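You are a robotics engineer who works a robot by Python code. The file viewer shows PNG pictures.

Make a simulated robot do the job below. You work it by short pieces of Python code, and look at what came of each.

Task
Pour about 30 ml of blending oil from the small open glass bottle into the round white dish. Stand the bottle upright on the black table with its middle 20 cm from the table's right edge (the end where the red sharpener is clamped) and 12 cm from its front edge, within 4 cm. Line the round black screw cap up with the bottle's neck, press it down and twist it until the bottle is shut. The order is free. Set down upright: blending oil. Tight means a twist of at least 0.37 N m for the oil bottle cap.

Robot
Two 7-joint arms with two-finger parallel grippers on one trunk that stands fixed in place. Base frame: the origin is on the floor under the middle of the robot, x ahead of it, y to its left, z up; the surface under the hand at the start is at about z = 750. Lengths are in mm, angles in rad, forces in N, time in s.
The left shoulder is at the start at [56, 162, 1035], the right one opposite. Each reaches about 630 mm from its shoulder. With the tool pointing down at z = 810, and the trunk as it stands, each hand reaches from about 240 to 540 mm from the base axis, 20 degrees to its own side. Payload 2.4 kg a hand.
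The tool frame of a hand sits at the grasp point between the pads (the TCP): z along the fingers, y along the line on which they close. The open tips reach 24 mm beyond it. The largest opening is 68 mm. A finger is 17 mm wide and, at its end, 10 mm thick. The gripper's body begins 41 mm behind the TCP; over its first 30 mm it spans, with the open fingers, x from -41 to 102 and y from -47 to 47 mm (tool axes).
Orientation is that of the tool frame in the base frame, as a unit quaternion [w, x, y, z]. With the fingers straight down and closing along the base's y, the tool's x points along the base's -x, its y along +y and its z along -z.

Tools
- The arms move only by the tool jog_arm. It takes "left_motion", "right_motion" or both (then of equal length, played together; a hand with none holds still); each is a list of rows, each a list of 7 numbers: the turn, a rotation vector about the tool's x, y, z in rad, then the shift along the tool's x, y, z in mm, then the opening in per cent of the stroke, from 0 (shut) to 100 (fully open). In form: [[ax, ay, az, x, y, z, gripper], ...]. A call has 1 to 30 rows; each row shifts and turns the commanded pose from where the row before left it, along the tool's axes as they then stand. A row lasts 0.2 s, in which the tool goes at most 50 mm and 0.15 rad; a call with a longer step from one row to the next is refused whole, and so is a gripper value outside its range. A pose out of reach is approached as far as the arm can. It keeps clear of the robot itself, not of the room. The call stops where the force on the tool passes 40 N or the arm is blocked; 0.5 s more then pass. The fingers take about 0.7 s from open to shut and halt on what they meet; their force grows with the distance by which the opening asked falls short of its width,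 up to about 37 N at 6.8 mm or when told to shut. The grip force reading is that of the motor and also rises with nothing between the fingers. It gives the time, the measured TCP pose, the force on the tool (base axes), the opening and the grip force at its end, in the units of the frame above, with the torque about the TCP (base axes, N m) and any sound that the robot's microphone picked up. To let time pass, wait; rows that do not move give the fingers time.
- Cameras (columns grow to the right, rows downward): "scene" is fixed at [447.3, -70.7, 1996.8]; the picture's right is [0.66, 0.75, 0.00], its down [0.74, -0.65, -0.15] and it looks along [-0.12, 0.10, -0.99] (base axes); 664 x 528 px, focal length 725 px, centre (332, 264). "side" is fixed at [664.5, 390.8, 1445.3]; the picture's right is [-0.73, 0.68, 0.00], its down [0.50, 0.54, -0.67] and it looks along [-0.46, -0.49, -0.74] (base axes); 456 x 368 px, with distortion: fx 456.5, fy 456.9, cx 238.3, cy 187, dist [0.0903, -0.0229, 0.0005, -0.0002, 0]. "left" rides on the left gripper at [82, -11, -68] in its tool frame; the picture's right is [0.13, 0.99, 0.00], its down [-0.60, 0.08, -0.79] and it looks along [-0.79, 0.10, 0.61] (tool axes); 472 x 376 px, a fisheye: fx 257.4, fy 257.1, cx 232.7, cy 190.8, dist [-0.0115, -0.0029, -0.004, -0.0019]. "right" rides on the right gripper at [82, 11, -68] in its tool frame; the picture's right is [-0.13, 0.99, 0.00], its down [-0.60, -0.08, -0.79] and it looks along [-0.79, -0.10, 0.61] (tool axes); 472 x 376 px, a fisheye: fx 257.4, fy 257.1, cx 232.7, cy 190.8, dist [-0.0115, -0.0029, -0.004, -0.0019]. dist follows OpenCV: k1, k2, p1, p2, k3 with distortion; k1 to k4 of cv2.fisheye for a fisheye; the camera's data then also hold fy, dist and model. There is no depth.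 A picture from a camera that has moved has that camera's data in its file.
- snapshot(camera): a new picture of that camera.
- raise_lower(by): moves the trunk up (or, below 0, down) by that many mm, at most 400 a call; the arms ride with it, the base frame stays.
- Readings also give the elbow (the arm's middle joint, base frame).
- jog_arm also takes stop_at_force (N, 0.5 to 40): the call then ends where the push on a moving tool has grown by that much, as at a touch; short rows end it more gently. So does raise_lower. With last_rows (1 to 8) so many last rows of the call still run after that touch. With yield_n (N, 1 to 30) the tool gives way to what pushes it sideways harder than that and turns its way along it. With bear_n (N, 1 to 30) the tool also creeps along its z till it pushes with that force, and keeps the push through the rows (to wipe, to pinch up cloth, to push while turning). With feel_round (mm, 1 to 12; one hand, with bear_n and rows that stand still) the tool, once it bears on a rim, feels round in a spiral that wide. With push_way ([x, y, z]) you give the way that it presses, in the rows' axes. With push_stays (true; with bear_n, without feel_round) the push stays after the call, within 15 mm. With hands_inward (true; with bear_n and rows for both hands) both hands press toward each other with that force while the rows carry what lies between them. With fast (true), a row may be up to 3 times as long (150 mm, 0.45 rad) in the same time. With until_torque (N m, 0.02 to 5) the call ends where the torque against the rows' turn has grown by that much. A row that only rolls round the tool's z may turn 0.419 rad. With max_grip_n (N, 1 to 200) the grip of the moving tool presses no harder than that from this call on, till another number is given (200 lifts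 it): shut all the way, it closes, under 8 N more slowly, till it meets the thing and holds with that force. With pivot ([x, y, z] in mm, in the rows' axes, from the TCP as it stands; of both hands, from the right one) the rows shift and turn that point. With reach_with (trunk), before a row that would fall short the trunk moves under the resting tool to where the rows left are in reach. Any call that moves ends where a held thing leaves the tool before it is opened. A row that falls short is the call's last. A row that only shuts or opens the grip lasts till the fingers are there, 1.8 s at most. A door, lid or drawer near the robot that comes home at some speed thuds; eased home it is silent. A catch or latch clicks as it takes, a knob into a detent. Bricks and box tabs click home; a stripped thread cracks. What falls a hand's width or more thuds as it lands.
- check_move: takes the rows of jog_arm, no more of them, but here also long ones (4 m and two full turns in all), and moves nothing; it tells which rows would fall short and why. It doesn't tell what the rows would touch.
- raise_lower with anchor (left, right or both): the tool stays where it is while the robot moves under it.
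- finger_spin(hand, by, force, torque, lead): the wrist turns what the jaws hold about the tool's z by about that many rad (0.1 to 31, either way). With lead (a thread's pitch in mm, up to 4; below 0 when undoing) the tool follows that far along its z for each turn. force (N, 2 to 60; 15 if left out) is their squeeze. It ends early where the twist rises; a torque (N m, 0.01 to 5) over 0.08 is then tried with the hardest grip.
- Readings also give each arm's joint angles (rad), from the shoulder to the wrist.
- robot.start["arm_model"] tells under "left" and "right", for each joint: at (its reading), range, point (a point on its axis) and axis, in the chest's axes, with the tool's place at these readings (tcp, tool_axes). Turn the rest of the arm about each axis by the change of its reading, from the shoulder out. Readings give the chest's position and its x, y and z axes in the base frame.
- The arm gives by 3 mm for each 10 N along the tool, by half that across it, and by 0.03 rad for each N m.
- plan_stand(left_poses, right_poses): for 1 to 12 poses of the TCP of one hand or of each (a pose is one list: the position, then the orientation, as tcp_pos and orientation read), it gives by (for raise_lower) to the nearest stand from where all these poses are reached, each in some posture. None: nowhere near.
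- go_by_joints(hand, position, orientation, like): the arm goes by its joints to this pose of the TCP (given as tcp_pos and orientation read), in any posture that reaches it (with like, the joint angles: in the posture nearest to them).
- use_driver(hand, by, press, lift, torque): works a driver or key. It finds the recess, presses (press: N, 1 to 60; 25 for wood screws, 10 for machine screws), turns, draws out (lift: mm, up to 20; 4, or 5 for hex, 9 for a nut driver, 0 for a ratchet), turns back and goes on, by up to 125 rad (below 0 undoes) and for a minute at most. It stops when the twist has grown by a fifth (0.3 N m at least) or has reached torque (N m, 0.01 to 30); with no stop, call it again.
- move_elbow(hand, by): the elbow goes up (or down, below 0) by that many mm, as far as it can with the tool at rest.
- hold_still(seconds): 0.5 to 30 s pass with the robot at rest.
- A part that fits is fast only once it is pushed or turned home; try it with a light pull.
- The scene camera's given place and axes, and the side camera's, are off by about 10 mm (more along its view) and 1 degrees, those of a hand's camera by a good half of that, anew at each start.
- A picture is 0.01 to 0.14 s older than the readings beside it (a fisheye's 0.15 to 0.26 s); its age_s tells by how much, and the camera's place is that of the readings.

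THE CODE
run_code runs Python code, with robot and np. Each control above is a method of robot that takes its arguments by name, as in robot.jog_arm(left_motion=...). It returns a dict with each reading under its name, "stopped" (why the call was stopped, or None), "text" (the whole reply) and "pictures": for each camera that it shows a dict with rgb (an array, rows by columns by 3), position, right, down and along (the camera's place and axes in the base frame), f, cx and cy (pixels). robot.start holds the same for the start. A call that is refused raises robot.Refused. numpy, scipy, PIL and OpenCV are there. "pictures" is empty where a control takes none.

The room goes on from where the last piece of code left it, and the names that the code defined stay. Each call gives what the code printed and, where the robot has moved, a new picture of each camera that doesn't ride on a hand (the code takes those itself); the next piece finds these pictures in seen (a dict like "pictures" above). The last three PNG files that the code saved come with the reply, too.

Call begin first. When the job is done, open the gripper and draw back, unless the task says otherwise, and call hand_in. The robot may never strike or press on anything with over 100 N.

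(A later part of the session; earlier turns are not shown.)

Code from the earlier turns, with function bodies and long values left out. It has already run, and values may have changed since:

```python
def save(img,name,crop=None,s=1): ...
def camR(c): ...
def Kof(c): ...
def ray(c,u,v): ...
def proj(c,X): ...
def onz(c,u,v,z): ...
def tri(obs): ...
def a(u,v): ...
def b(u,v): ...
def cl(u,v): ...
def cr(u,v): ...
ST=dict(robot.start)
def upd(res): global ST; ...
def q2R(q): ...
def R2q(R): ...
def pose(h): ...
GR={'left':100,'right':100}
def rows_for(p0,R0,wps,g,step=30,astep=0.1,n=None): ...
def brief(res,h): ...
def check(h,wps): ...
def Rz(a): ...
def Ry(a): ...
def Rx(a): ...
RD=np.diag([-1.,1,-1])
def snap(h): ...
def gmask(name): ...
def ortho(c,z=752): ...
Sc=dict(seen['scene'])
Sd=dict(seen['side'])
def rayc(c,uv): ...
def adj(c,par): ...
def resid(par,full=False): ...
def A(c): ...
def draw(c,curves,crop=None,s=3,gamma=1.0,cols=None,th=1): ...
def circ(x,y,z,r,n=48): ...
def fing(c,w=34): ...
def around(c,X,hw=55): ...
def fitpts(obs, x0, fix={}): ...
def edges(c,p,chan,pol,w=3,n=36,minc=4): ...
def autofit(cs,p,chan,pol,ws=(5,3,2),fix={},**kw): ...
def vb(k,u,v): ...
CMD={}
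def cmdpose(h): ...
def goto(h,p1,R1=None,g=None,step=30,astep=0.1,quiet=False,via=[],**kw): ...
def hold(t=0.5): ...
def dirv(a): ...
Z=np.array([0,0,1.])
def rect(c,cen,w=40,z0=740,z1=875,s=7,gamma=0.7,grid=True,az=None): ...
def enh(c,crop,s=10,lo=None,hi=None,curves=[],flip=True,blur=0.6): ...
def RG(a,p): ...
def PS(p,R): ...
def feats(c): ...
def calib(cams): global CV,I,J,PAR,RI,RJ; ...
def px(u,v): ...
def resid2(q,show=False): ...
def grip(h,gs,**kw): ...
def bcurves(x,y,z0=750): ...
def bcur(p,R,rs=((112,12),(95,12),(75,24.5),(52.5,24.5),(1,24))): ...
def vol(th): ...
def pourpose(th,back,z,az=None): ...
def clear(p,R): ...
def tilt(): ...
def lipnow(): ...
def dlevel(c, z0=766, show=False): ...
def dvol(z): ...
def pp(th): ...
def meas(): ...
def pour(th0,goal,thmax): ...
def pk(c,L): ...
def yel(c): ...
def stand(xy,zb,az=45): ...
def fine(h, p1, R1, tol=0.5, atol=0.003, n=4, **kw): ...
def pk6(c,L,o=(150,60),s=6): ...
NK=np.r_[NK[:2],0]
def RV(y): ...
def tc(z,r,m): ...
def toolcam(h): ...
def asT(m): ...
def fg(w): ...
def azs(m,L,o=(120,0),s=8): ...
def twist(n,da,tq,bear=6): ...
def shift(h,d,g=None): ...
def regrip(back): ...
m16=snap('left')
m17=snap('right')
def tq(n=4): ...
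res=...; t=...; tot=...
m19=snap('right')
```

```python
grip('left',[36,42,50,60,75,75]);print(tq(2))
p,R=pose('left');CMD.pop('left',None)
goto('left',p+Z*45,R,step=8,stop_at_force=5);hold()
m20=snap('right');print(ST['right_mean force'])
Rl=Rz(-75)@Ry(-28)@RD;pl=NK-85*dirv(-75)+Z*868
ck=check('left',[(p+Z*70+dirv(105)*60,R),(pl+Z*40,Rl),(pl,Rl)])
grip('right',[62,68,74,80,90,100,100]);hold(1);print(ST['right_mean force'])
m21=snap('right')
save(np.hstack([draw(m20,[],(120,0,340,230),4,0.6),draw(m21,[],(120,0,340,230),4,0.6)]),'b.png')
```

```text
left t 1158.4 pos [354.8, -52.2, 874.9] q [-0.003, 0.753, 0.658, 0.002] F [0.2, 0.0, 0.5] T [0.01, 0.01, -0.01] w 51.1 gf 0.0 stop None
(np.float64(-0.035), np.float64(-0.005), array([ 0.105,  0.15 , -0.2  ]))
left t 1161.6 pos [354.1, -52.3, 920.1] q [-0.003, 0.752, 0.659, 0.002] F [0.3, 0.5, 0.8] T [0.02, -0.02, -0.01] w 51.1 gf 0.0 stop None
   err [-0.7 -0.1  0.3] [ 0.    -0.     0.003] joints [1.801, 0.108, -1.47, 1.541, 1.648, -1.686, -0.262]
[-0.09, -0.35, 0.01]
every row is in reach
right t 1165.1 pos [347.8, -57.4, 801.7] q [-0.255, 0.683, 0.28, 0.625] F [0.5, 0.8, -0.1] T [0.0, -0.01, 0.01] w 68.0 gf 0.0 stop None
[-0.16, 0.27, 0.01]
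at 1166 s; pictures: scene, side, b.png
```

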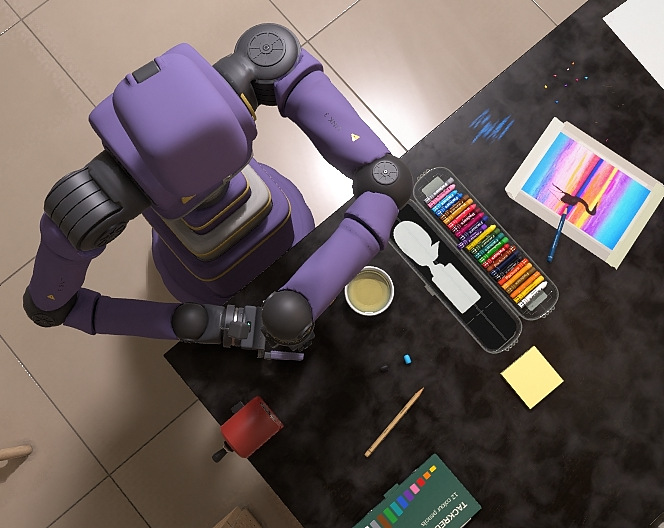

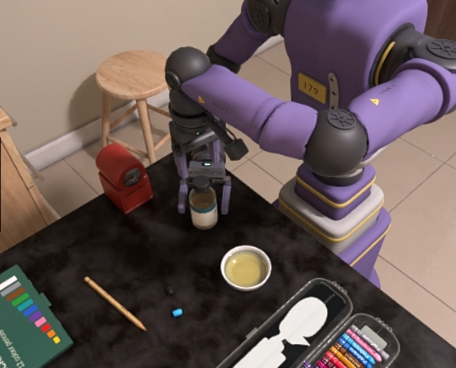

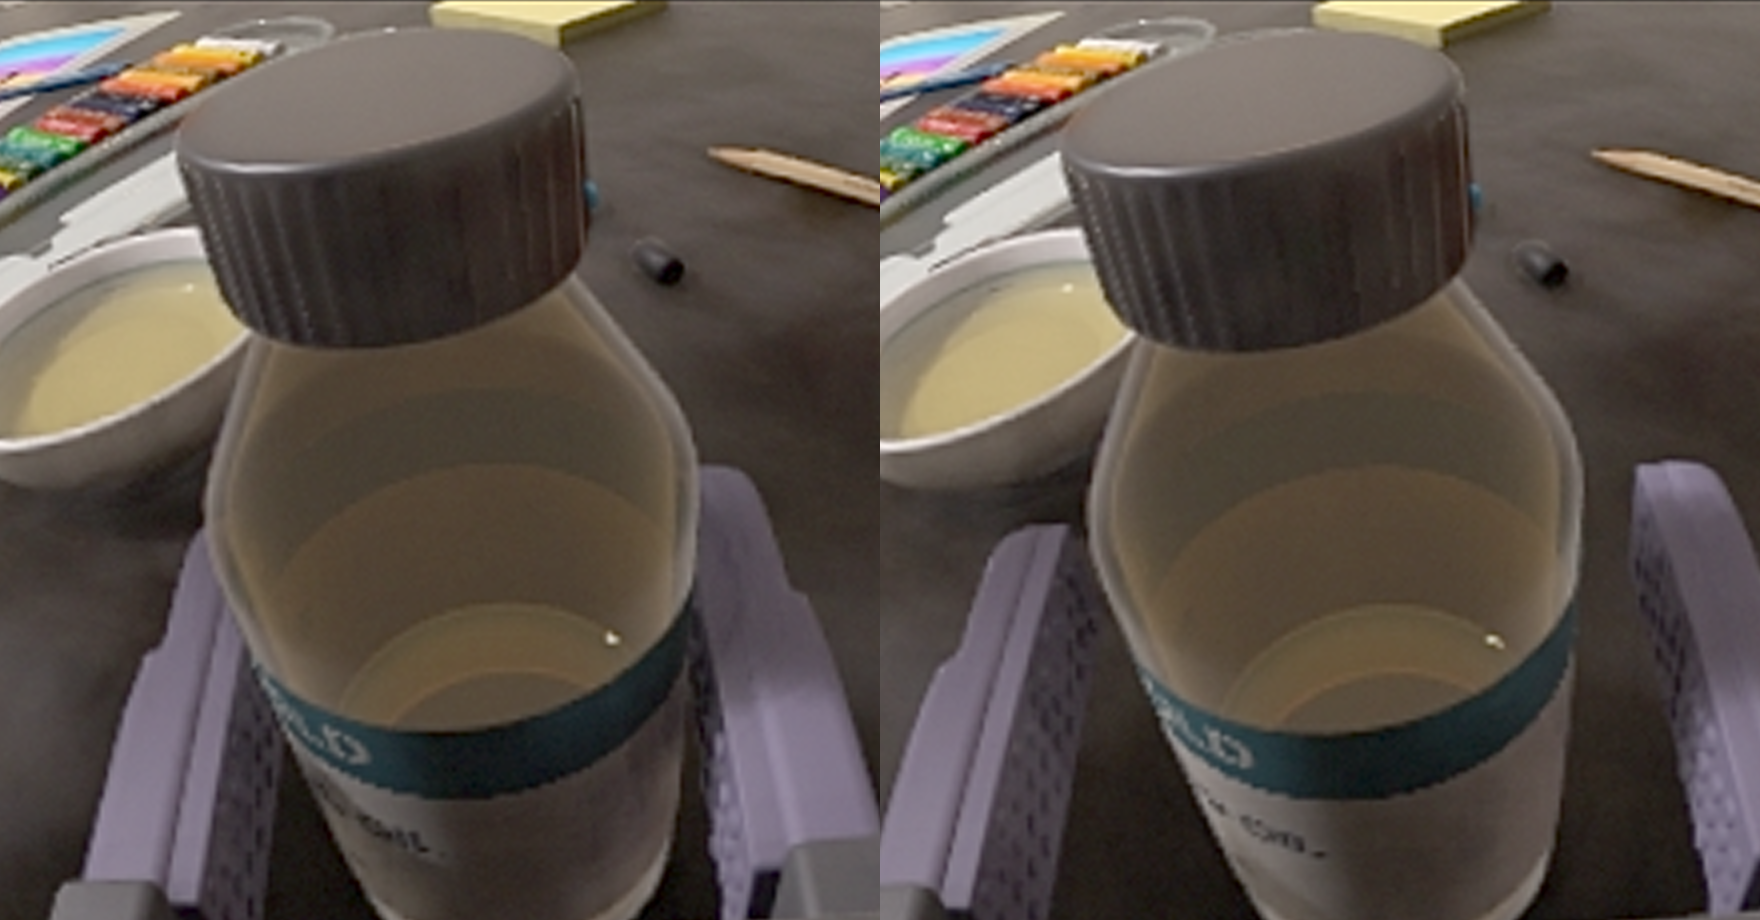

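```python
pl=NK-95*dirv(-75)+Z*868
goto('left',pl+Z*50,Rl,g=100,via=[(p+Z*70+dirv(105)*60,R)],step=20)
goto('left',pl,Rl,step=15);hold();f1=snap('left')
goto('left',[330,170,990],Rz(-45)@Ry(8)@RD,via=[(pl+Z*70,Rl)],step=25)
pr,Rr_=pose('right');CMD.pop('right',None)
wp=[(pr+Z*15-dirv(45)*15,Rr_),(pr+Z*30-dirv(45)*60,Rr_),(pr+Z*60-dirv(45)*75,Rr_)]
ck=check('right',wp)
if 'every row' in ck['text']:
    for w_ in wp:
        res=goto('right',*w_,step=6,stop_at_force=4)
        if res['stopped']:break
hold(1);f2=snap('left');f3=snap('right')
save(rect(f1,NK,w=40,z0=742,z1=880,s=7),'a.png')
save(np.hstack([draw(f2,[],None,2,0.6),draw(f3,[],None,2,0.6)]),'b.png')
```

```text
left t 1169.4 pos [328.3, 42.1, 919.2] q [0.192, 0.588, 0.772, -0.146] F [0.4, 0.1, 0.2] T [-0.02, -0.02, -0.06] w 68.1 gf 0.0 stop None
   err [-0.272  1.999  1.2  ] [0.001 0.    0.007] joints [1.609, 0.838, -1.304, 2.215, 1.585, -1.274, 0.073]
left t 1170.6 pos [326.0, 39.3, 867.2] q [0.194, 0.587, 0.772, -0.146] F [0.0, -0.8, 0.1] T [-0.01, -0.02, 0.03] w 68.1 gf 0.0 stop None
   err [-2.572 -0.801 -0.8  ] [-0.001 -0.003  0.009] joints [1.471, 0.846, -1.386, 2.224, 1.408, -1.178, 0.059]
left t 1174.0 pos [327.0, 170.9, 989.4] q [-0.064, 0.38, 0.923, 0.024] F [-0.7, 0.0, 0.8] T [0.0, 0.01, -0.01] w 68.1 gf 0.2 stop None
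   err [-3.   0.9 -0.6] [-0.005  0.001  0.005] joints [2.114, 0.885, -1.566, 1.911, 1.958, -1.906, 0.293]
every row is in reach
right t 1175.3 pos [337.3, -67.3, 815.6] q [-0.253, 0.684, 0.279, 0.625] F [0.2, 0.0, 0.9] T [-0.01, 0.0, -0.01] w 68.0 gf 0.2 stop None
   err [-0.293 -0.993  0.8  ] [-0.001  0.001 -0.003] joints [-0.017, 0.817, -0.538, 2.182, -2.704, 0.059, 0.12]
right t 1178.2 pos [305.5, -99.9, 830.0] q [-0.254, 0.683, 0.28, 0.625] F [-0.1, -0.2, 0.1] T [-0.04, -0.02, 0.0] w 68.0 gf 0.0 stop None
   err [-0.274 -1.774  0.2  ] [0. 0. 0.] joints [-0.286, 0.97, -0.332, 2.306, -2.663, -0.042, 0.131]
right t 1179.9 pos [295.4, -108.8, 860.8] q [-0.255, 0.684, 0.281, 0.624] F [0.3, 1.0, 0.2] T [-0.02, -0.05, 0.0] w 68.0 gf 0.0 stop None
   err [ 0.233 -0.067  1.   ] [-0.001  0.003  0.003] joints [-0.449, 1.031, -0.126, 2.442, -2.611, 0.002, 0.155]
at 1181 s; pictures: scene, side, a.png, b.png
```

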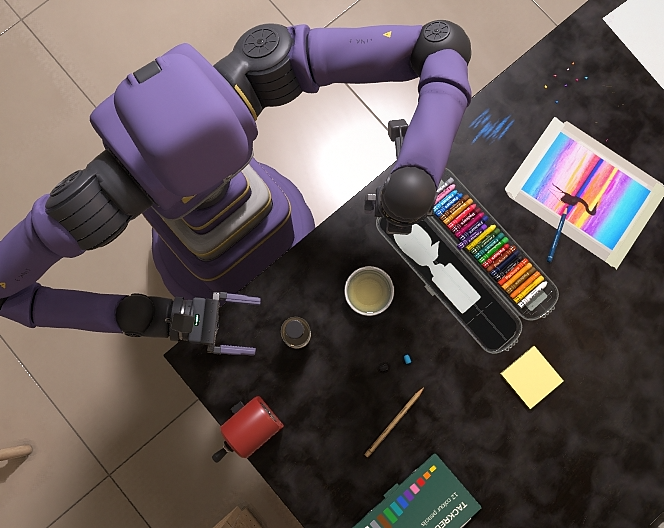

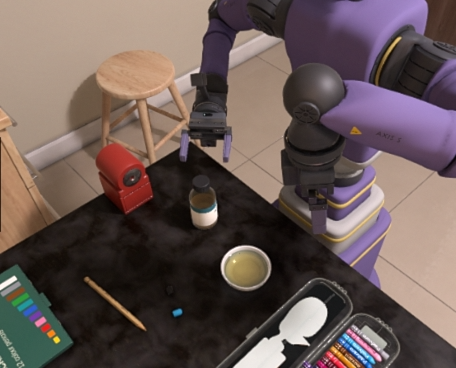

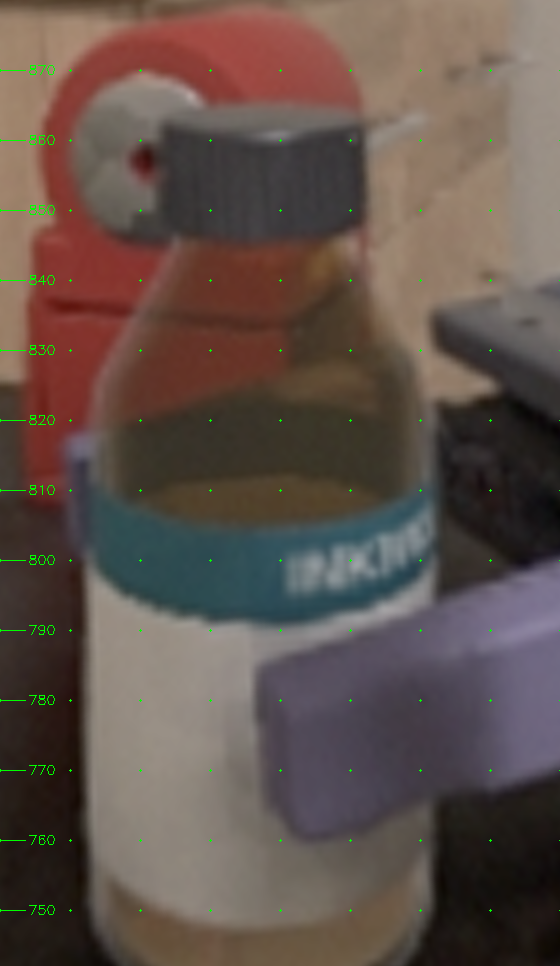

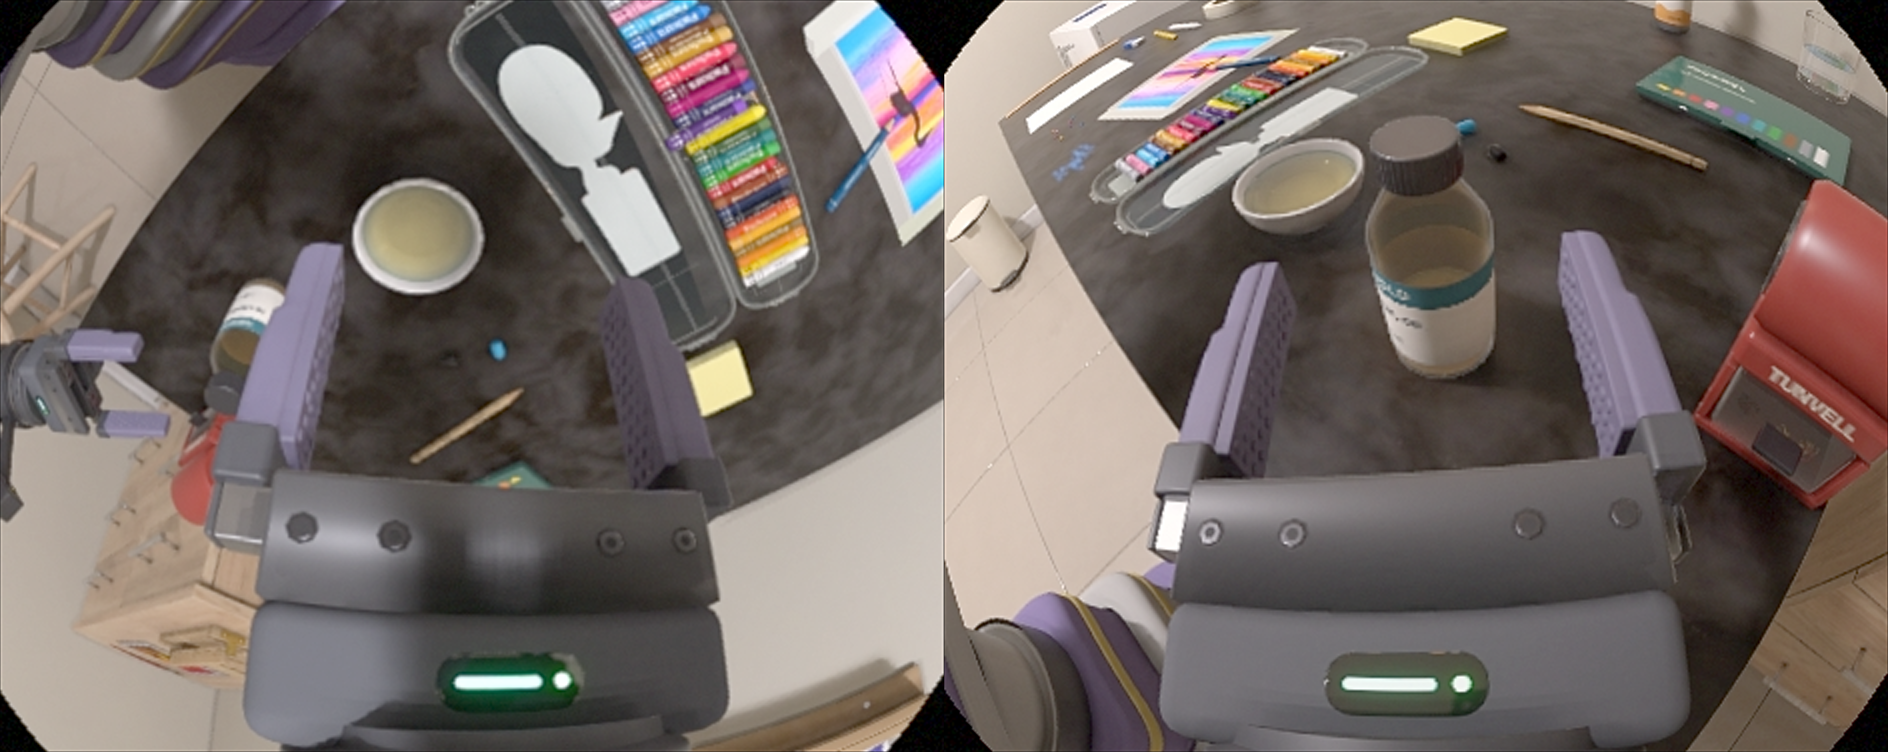

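```python
res=upd(robot.raise_lower(by=120));CMD.clear();print(res['stopped'],res['left_tcp_pos'],res['right_tcp_pos']);hold(2)
fs=snap('scene');fd=snap('side');f4=snap('right')
bot,e=tri([(A(fs),295,329.5),(A(fd),201.5,180.5),(A(f3),(1417-944)/2,137/2)]);print('cap top',bot,e)
def line(c,L):
    P=np.array([onz(A(c),u,v,750)[:2] for u,v in L]);d=np.linalg.svd(P-P.mean(0))[2][0];w=bot[:2]-P.mean(0);return abs(w[0]*d[1]-w[1]*d[0])
print('front',line(fs,[(164,355),(228,301),(380,177)]),line(fd,[(191,142),(270,203),(456,352)]))
print('right',line(fs,[(164,355),(181,377),(248,462),(302,527)]),line(fd,[(191,142),(155,159),(0,252)]))
save(np.hstack([draw(Sc,[],(250,220,480,420),4,0.55),draw(fs,[],(250,220,480,420),4,0.55)]),'a.png')
save(np.hstack([draw(Sd,[],(150,160,310,320),5,0.55),draw(fd,[],(150,160,310,320),5,0.55)]),'b.png')
```

```text
None [327.5, 169.3, 1109.1] [295.7, -110.0, 980.4]
cap top [354.98  -52.561 862.116] [array([-0.7, -1.4]), array([-0.3,  0.6]), array([ 2.4, -1.2])]
front 120.33983703212863 120.10771068436166
right 199.2662194151751 197.0358401532495
at 1185 s; pictures: scene, side, a.png, b.png
```

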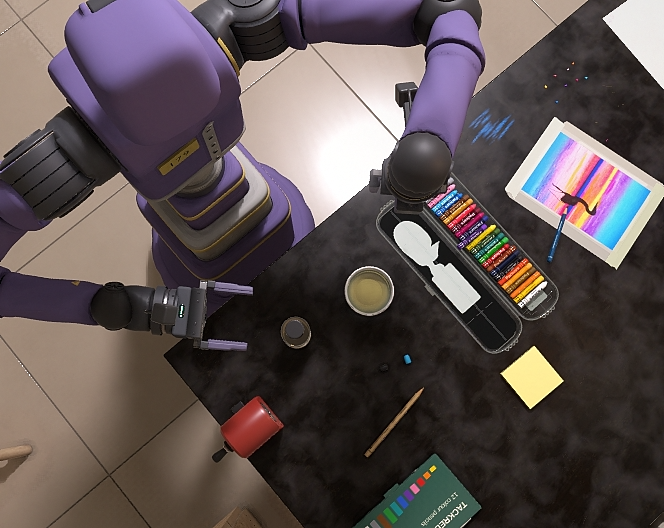

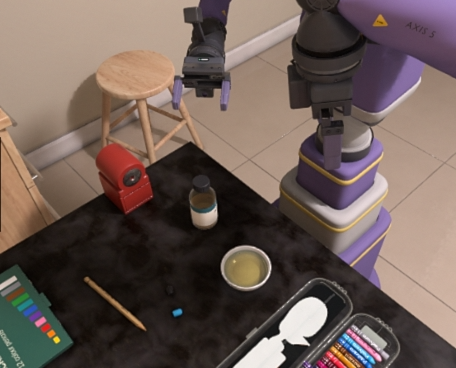

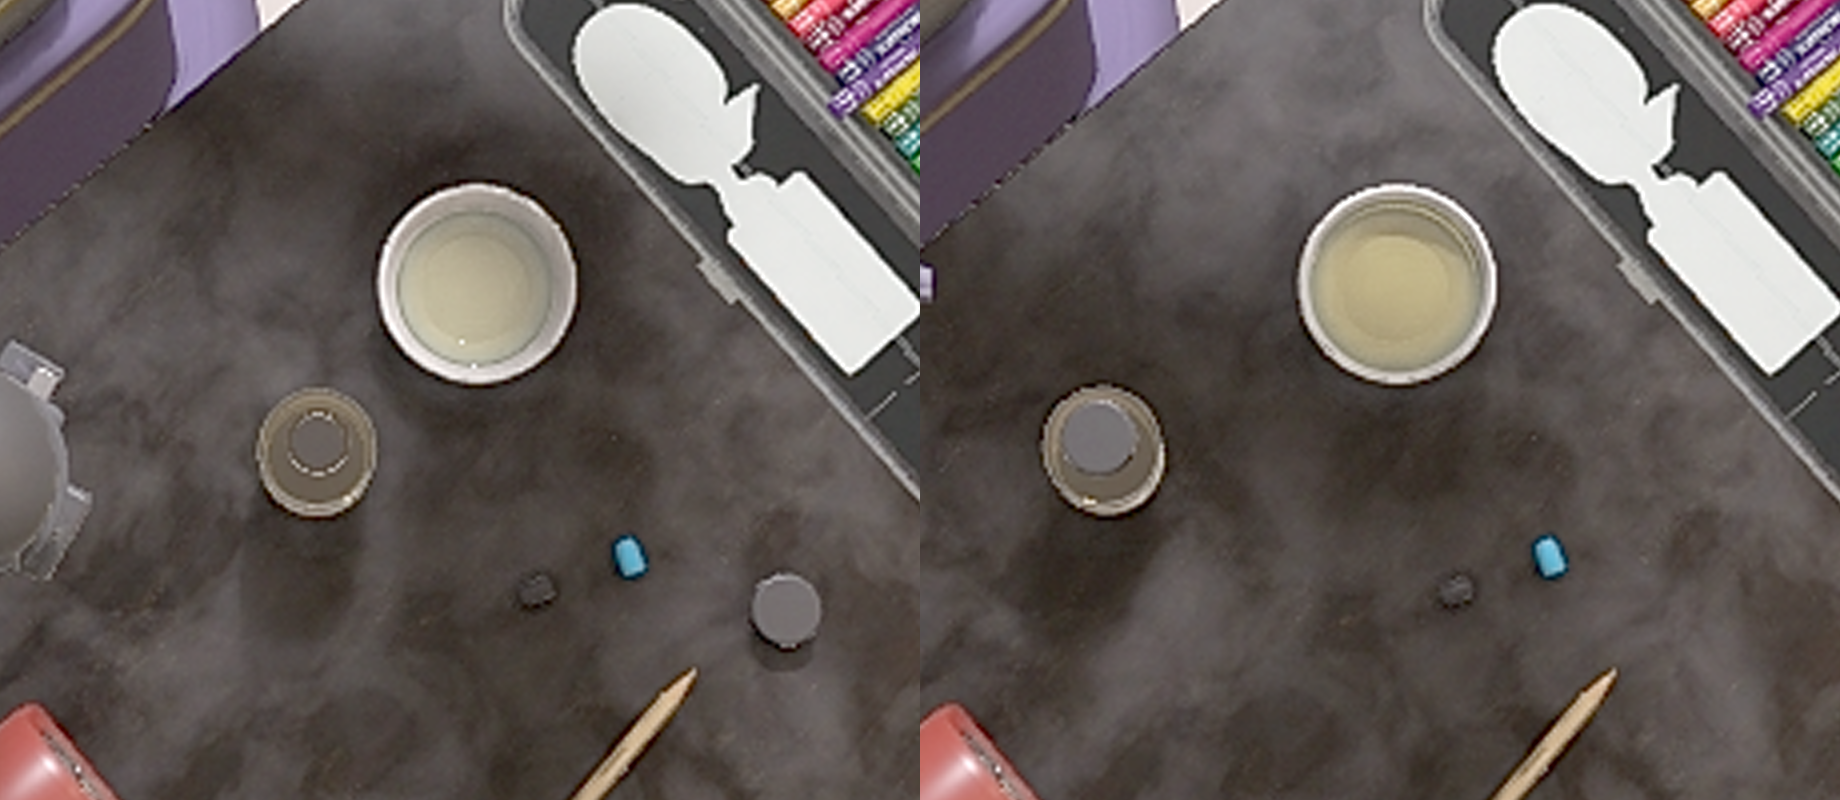

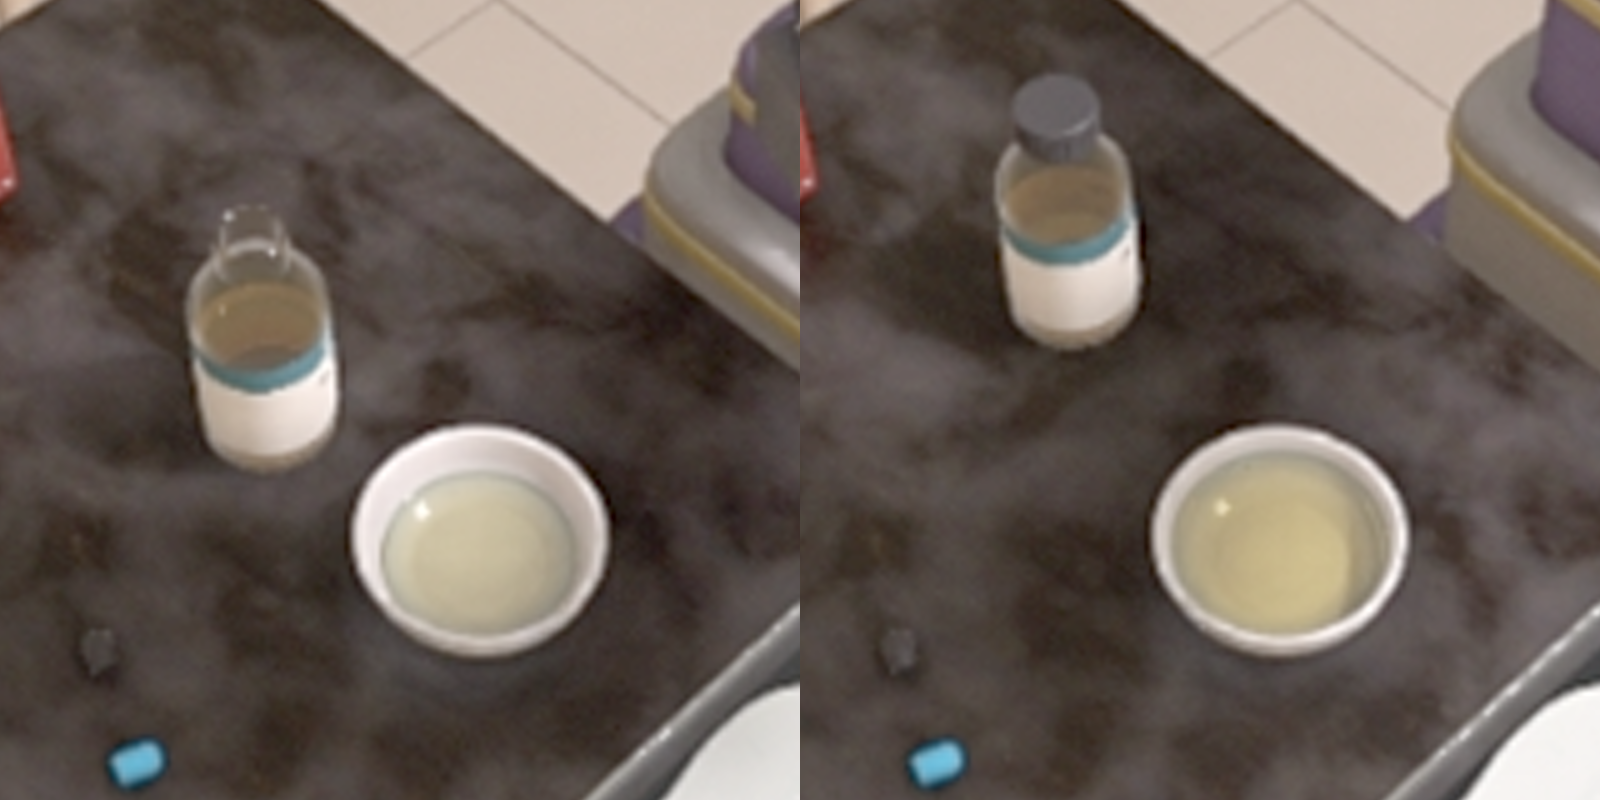

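Request:
hand_in()

```text
Handed in.
```

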